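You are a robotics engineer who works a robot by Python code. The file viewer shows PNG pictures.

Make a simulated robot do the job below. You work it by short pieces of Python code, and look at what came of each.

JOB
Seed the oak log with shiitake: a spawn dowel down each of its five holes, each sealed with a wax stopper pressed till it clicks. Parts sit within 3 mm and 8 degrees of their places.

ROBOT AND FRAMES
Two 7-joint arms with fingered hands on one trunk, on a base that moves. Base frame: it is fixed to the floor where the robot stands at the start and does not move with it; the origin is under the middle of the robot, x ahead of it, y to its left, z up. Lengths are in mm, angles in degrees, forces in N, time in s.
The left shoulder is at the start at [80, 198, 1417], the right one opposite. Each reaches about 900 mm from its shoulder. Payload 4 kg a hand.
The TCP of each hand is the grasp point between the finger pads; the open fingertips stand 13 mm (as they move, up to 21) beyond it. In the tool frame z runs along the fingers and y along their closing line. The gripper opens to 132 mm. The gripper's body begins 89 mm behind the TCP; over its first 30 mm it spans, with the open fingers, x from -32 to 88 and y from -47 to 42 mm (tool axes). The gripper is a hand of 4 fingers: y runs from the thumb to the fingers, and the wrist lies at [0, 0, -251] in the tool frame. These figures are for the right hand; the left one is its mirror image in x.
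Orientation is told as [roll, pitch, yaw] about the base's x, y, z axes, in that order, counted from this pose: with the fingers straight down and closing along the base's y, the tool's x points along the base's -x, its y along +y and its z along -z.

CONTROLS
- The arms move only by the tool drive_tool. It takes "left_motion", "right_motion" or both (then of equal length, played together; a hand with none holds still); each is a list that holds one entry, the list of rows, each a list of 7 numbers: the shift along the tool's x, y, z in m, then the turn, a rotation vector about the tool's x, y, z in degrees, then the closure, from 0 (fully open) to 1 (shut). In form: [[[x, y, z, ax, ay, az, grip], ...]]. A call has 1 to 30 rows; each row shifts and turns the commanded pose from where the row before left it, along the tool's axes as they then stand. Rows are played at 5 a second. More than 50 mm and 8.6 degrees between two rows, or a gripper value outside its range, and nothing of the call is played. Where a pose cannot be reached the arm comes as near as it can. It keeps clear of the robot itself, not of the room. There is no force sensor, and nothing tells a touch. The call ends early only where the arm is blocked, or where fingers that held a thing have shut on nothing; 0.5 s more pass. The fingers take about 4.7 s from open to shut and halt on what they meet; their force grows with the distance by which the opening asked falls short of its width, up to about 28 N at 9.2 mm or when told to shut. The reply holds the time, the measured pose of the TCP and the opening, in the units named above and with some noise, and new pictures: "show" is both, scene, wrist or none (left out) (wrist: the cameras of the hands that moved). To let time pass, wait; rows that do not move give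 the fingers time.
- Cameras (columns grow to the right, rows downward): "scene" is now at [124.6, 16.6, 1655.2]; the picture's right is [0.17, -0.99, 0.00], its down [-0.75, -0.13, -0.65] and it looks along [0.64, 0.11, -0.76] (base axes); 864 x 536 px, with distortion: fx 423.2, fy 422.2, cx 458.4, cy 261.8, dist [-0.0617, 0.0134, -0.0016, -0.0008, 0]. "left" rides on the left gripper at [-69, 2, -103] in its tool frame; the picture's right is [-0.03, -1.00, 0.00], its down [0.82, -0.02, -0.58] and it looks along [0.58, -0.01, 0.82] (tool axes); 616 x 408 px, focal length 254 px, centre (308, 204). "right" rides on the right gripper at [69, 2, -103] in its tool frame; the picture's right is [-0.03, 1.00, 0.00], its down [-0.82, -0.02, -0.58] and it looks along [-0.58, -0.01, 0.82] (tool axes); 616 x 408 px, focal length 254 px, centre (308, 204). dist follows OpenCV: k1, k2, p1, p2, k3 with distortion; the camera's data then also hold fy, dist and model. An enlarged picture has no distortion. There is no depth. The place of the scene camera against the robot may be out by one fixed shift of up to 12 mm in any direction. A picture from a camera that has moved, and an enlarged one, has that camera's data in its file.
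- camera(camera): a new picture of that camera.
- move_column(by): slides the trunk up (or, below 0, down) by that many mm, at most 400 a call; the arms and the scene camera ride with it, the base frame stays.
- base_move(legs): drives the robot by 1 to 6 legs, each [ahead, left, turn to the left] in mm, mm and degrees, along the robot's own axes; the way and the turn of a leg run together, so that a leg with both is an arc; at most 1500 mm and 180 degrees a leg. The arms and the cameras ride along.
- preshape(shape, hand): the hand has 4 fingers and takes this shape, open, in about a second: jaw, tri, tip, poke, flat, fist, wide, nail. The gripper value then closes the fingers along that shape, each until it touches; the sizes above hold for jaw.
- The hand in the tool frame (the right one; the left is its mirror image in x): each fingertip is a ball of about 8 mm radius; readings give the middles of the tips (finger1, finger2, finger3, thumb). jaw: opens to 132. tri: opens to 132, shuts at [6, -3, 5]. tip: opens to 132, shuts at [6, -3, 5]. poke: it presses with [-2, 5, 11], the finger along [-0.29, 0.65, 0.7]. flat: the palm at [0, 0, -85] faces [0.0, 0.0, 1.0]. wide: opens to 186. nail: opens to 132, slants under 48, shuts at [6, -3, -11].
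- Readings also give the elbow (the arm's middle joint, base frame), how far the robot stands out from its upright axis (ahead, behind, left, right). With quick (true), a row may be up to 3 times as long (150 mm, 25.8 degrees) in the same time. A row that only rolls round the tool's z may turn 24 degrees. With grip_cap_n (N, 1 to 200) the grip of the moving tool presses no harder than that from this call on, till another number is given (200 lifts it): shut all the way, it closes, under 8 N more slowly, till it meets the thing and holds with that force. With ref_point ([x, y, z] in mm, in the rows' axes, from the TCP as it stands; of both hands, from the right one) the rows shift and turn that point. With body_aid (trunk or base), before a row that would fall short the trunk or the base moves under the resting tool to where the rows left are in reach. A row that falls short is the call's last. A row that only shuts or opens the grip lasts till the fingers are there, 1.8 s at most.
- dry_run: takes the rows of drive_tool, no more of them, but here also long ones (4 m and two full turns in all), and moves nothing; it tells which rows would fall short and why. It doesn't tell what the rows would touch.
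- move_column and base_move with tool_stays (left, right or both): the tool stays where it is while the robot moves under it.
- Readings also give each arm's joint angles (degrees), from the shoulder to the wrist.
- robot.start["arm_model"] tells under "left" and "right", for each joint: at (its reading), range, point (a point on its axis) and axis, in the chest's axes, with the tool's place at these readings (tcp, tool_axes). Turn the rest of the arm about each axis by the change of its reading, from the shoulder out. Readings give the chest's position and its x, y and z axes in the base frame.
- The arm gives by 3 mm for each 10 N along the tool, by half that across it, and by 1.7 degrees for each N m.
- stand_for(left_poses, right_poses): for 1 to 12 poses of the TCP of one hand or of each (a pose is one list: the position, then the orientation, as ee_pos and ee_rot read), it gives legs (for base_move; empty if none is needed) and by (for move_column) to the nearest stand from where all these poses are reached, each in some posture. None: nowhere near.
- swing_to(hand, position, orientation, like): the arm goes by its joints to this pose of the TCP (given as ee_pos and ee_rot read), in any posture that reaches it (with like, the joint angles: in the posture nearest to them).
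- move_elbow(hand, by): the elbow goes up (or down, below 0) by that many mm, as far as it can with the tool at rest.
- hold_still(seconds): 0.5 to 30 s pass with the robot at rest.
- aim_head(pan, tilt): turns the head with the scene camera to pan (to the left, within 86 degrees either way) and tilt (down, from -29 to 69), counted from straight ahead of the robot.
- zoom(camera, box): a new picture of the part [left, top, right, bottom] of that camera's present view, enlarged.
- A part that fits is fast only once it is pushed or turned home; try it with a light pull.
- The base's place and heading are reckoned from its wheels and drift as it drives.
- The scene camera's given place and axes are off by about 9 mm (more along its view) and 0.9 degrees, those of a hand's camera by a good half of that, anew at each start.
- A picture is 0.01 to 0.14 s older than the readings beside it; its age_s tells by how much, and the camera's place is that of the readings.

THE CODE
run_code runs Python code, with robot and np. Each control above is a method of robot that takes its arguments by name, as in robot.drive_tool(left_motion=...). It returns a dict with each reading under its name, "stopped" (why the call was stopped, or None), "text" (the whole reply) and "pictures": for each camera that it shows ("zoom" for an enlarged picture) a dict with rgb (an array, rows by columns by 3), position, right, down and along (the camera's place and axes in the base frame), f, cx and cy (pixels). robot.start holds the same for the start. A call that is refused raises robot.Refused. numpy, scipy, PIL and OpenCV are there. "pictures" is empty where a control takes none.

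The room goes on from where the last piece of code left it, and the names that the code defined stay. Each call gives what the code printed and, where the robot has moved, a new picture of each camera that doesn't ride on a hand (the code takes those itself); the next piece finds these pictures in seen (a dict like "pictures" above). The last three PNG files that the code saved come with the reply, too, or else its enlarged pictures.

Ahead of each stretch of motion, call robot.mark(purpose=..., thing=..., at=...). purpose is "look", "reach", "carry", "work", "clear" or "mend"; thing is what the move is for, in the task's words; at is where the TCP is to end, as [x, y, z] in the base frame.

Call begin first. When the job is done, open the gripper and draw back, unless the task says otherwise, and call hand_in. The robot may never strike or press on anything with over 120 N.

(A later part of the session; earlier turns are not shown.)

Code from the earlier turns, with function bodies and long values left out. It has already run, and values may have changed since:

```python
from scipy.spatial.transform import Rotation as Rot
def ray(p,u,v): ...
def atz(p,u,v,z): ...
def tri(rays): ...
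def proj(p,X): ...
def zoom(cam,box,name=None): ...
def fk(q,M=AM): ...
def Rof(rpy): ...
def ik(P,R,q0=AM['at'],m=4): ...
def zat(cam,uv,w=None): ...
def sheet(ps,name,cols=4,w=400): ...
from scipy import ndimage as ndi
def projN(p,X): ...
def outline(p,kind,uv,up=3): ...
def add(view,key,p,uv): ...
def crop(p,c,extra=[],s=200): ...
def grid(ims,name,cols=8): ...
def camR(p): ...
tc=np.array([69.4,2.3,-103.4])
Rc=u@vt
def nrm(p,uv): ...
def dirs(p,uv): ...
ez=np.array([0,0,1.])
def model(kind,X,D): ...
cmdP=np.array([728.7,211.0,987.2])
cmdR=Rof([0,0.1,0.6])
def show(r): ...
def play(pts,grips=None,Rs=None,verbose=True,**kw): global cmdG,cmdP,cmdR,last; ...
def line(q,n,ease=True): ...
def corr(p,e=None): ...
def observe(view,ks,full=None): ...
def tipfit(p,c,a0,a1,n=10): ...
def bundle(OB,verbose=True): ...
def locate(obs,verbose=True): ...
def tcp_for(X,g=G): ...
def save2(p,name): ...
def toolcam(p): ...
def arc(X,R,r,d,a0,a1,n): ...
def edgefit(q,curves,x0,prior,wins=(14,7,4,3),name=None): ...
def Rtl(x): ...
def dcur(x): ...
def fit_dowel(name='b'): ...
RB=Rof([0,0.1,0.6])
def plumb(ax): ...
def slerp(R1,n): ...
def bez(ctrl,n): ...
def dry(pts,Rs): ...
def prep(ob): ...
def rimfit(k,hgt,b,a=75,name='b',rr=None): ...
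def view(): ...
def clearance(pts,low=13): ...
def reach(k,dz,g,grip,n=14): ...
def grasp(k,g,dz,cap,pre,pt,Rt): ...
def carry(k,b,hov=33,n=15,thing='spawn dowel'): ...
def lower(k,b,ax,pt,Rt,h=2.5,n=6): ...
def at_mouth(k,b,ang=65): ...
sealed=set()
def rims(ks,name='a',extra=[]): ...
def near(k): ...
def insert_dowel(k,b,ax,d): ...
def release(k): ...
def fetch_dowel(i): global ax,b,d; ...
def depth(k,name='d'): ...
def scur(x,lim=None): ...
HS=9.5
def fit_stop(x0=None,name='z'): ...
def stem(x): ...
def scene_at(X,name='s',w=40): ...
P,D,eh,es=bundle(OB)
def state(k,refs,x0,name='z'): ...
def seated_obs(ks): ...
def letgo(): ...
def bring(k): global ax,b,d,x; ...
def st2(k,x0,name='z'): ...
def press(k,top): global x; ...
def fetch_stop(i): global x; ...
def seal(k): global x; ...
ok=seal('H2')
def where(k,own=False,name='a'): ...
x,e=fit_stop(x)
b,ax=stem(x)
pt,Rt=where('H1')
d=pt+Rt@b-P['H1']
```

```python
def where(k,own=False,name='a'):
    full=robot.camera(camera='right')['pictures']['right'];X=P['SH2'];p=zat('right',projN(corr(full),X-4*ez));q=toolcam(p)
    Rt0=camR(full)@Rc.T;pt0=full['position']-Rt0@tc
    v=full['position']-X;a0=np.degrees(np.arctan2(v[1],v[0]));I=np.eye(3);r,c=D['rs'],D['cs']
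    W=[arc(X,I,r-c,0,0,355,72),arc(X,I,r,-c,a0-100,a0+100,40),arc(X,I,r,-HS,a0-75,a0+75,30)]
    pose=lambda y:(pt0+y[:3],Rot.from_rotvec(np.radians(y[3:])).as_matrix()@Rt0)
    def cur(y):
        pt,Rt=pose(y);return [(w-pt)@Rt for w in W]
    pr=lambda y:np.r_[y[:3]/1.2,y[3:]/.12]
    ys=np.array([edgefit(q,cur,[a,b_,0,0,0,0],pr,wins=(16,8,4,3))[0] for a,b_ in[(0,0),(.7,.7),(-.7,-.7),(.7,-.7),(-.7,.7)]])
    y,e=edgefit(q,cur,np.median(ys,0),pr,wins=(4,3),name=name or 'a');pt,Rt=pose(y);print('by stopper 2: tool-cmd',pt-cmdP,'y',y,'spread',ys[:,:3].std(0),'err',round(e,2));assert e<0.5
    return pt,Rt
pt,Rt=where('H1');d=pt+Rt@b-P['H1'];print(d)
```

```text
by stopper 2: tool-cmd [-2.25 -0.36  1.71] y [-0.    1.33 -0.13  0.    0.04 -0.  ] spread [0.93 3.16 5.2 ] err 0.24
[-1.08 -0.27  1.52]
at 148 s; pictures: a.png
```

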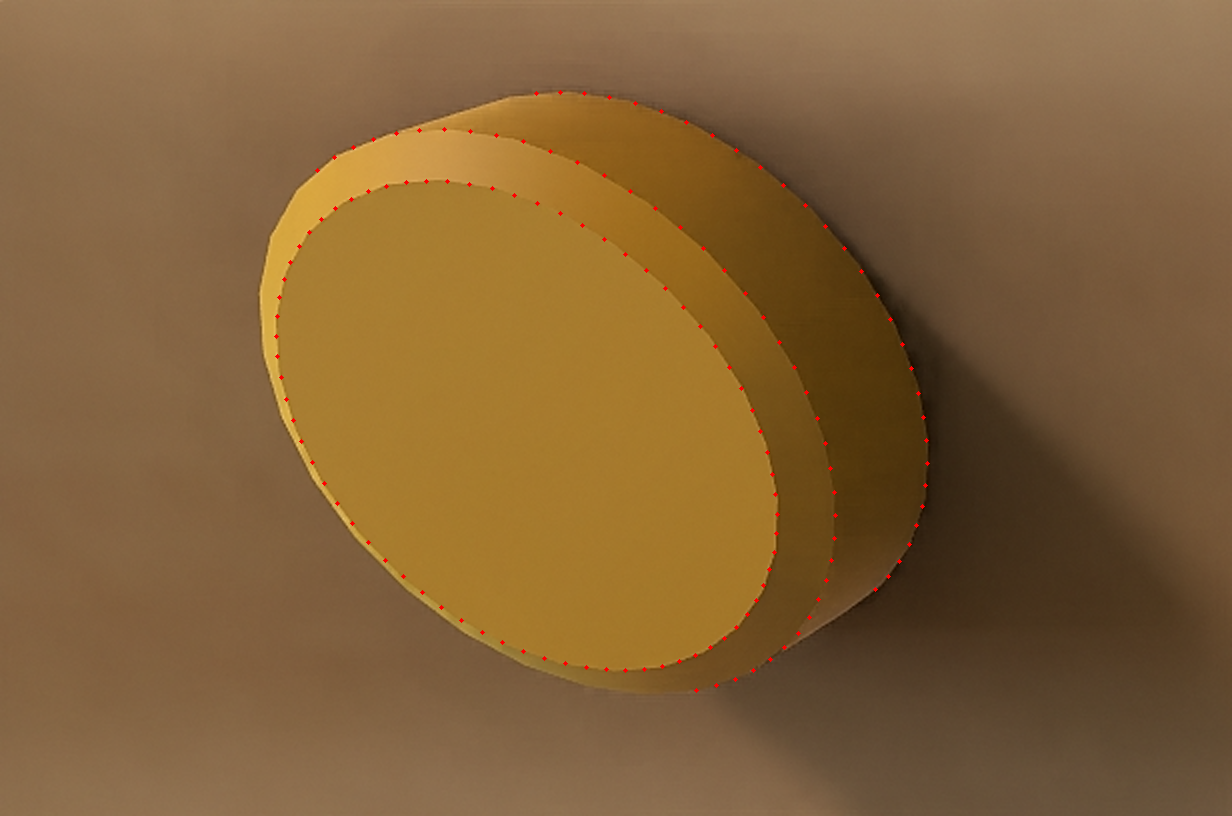

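```python
def where(k,own=False,name='a'):
    full=robot.camera(camera='right')['pictures']['right'];X=P['SH2'];p=zat('right',projN(corr(full),X-4*ez));q=toolcam(p)
    Rt0=camR(full)@Rc.T;pt0=full['position']-Rt0@tc
    v=full['position']-X;a0=np.degrees(np.arctan2(v[1],v[0]));I=np.eye(3);r,c=D['rs'],D['cs']
    W=[arc(X,I,r-c,0,0,355,72),arc(X,I,r,-c,a0-100,a0+100,40),arc(X,I,r,-HS,a0-75,a0+75,30)]
    pose=lambda y:(pt0+y[:3],Rot.from_rotvec(np.radians(y[3:])).as_matrix()@Rt0)
    def cur(y):
        pt,Rt=pose(y);return [(w-pt)@Rt for w in W]
    pr=lambda y:np.r_[y[:3]/1.2,y[3:]/.12]
    g=np.sqrt(sum(ndi.gaussian_gradient_magnitude(p['rgb'][...,j].astype(float),1.0)**2 for j in range(3)))
    def score(y):
        uv=projN(q,np.vstack(cur(y)));return np.minimum(ndi.map_coordinates(g,[uv[:,1]-.5,uv[:,0]-.5],order=1),8).mean()
    ys=[edgefit(q,cur,[a,b_,0,0,0,0],pr,wins=(10,6,3))[0] for a in(-1,0,1) for b_ in(-1.6,-.8,0,.8,1.6)]
    y,e=edgefit(q,cur,max(ys,key=score),pr,wins=(4,3),name=name or 'a');pt,Rt=pose(y);print('by stopper 2: tool-cmd',pt-cmdP,'score',round(score(y),1),'err',round(e,2));assert e<0.5 and score(y)>6
    return pt,Rt
pt,Rt=where('H1');d=pt+Rt@b-P['H1'];print(d)
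ok=seal('H1');print(ok)
```

```text
by stopper 2: tool-cmd [-2.25 -0.35  1.73] score 7.8 err 0.24
[-1.08 -0.27  1.54]
t 149.1 stop None ee [886.1, 257.8, 986.5] [-1.7, 0.0, 0.4] cmd [888.17 259.05 985.85] w 19.1 tips [[17.5, 15.2, 4.2], [-18.3, 7.6, 1.2], [-17.8, -7.1, 0.7], [17.6, -16.6, 4.0]]
stopper [18.18 -0.5   4.64 -1.36 -0.24  9.5 ] 0.25
by stopper 2: tool-cmd [-1.63 -0.57  0.75] score 7.7 err 0.24
>> top - hole [ 0.35 -0.12 10.58] tilt [ 0.   -0.31]
t 150.1 stop None ee [887.4, 258.6, 982.7] [-1.4, 0.2, 0.5] cmd [887.99 259.1  976.77] w 19.9 tips [[17.5, 15.0, 2.1], [-18.3, 7.6, 1.2], [-17.8, -7.1, 0.7], [17.8, -18.8, 4.5]]
stopper [18.36 -1.33  3.24 -1.56 -0.11  9.5 ] 0.24
by stopper 2: tool-cmd [-1.33  0.56  7.17] score 7.6 err 0.27
>> top - hole [0.32 0.27 9.34] tilt [-0.1   0.03]
t 151.4 stop None ee [886.2, 259.7, 990.8] [-1.5, 0.1, 0.5] cmd [887.99 259.1  987.57] w 17.0 tips [[18.2, 12.2, 3.5], [-18.4, 8.1, 3.0], [-18.6, -8.1, 1.6], [17.7, -12.5, 2.5]]
stopper [18.39 -1.59  9.45 -1.63 -0.15  9.5 ] 0.24
by stopper 2: tool-cmd [-1.33  1.04  2.63] score 7.7 err 0.26
>> top - hole [0.28 0.3  9.38] tilt [0.   0.02]
True
at 151 s; pictures: scene, b.png, z.png, a.png
```

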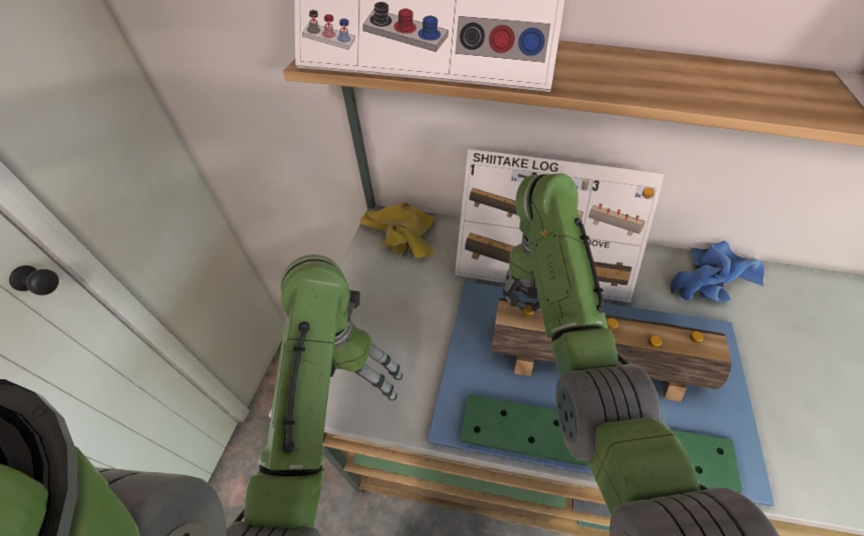

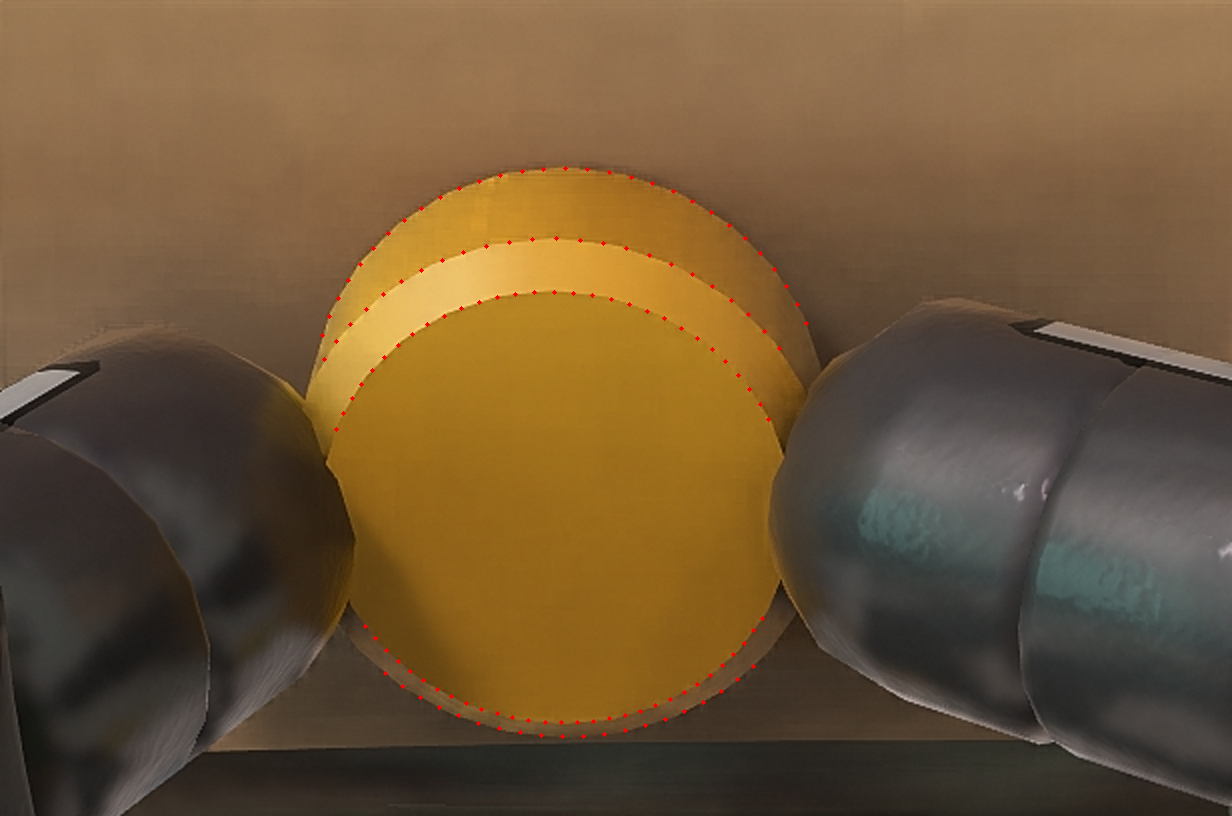

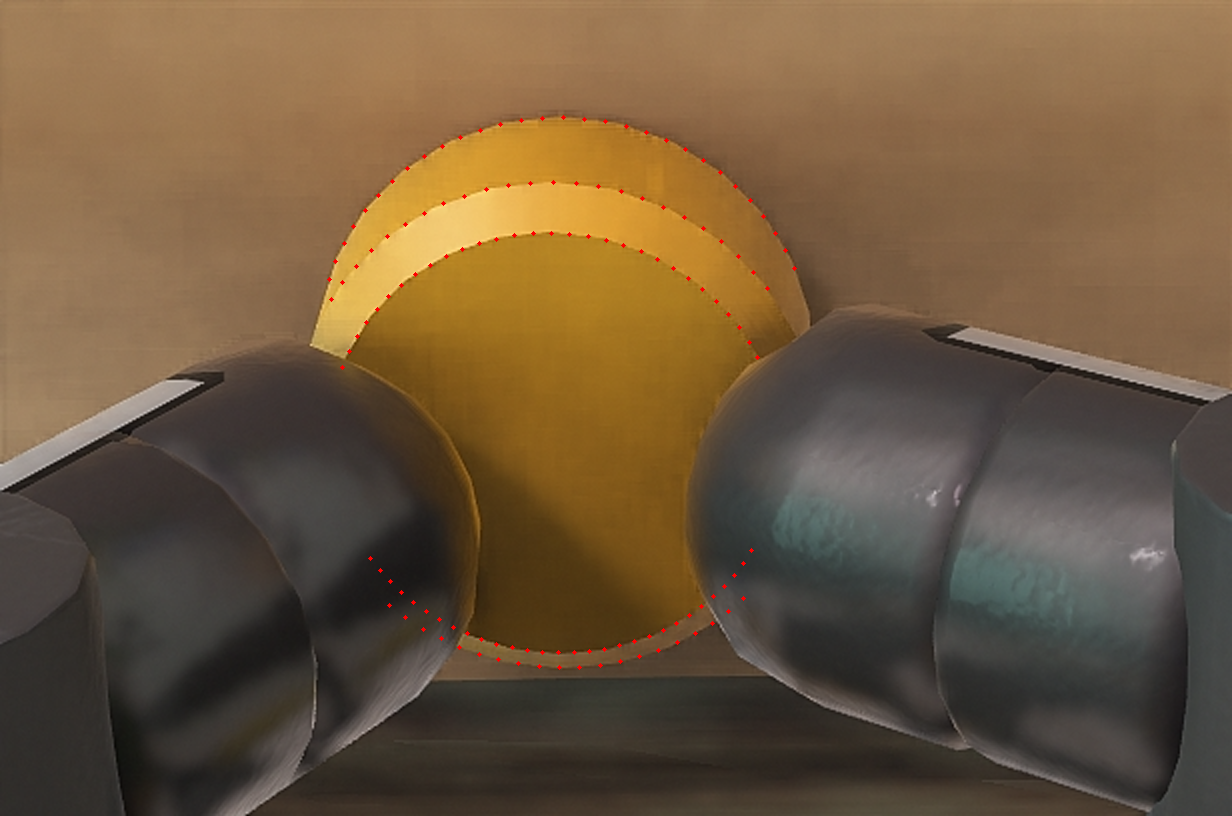

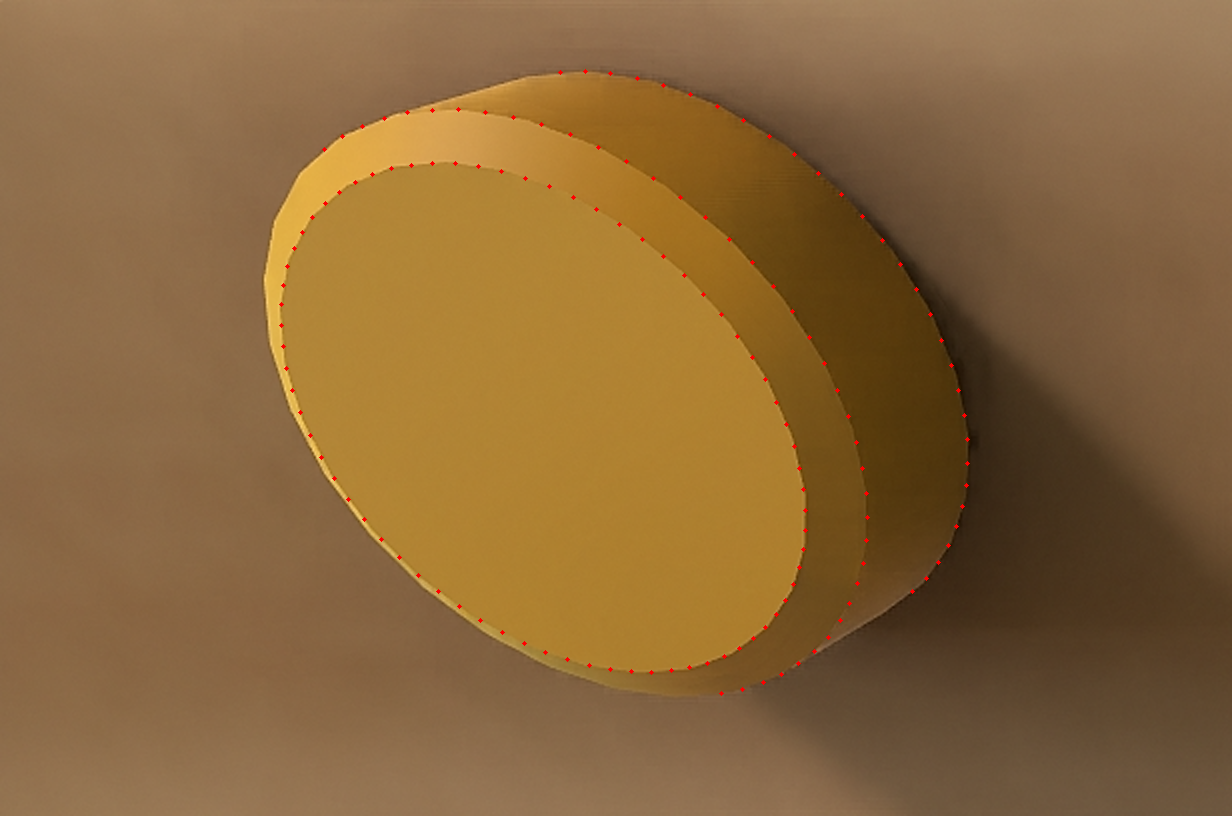

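```python
sealed.add('H1')
t=np.array([725,100,1020.])
robot.mark(purpose='clear',thing='wax stopper',at=t.tolist())
p0=cmdP.copy();cmdP=p0+3*ez
pts=bez([cmdP+50*ez,[800,200,1060],t],16);cmdP=p0
pts=[p0+0.5*ez,p0+3*ez]+pts
r=play(pts,grips=[0.8,0.74]+[0.0]*16,Rs=[cmdR]*3+slerp(RB,15))
H=robot.camera(camera='right')['pictures']['right'];save2(H,'h')
sheet([zat('right',projN(corr(H),P['SH%d'%i]-4*ez)) for i in range(1,6)]+[scene_at(P['SH%d'%i],None,60) for i in range(1,6)],'a',5,320)
ps=zoom('scene',[420,260,780,520],'s')
```

```text
t 156.1 stop None ee [722.5, 100.1, 1021.0] [-0.1, 0.1, 0.6] cmd [ 725.  100. 1020.] w 130.3 tips [[18.6, 74.7, 5.0], [-17.0, 73.8, 5.9], [-19.3, -74.2, 5.0], [17.5, -73.9, 5.3]]
at 156 s; pictures: scene, h.png, a.png, s.png
```

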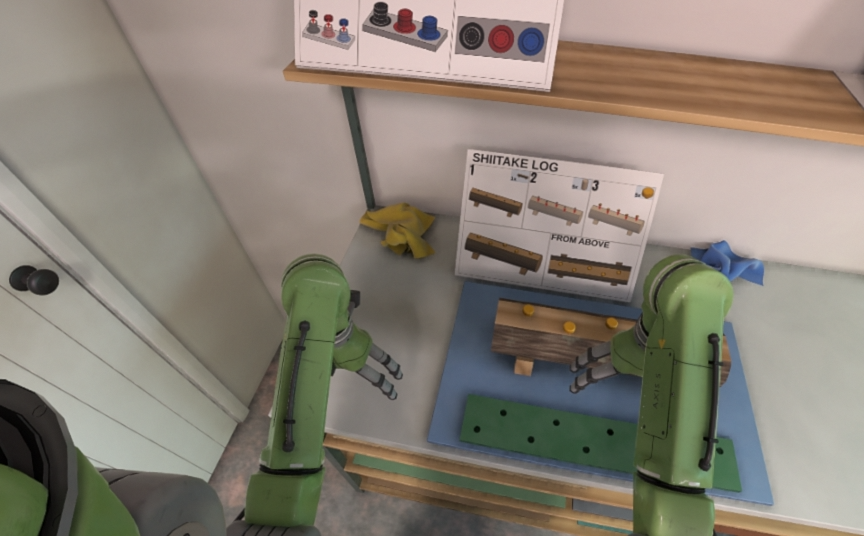

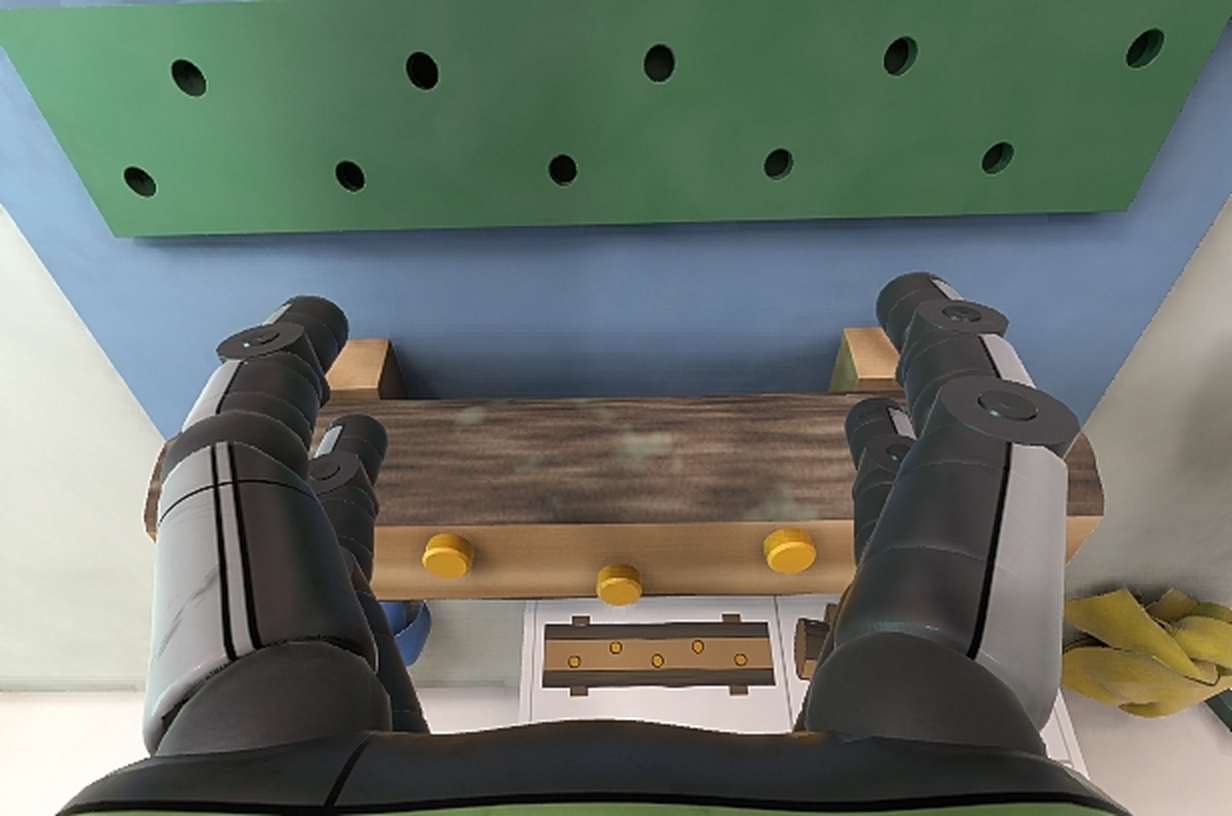

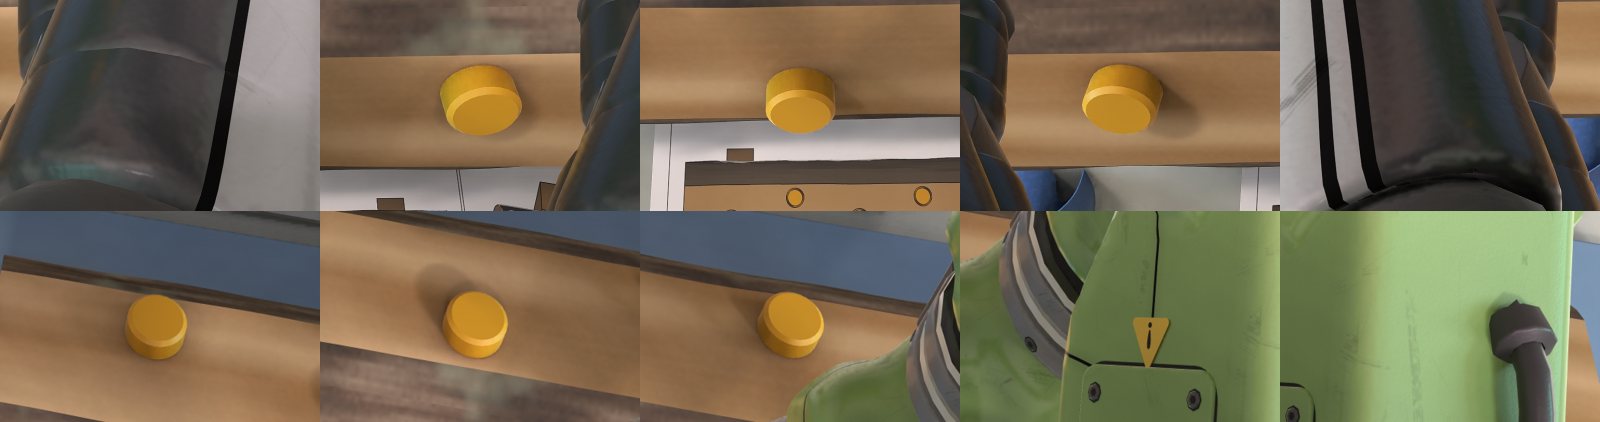

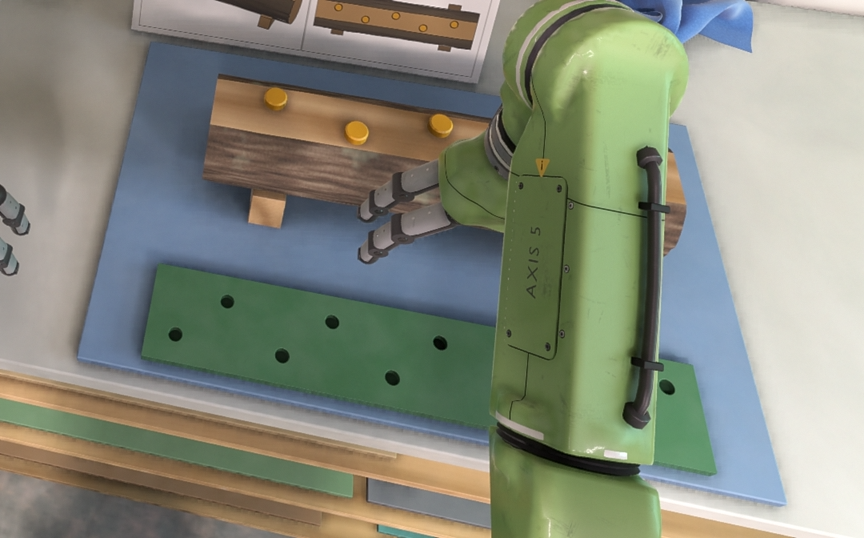

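Request:
hand_in()

```text
Handed in.
```

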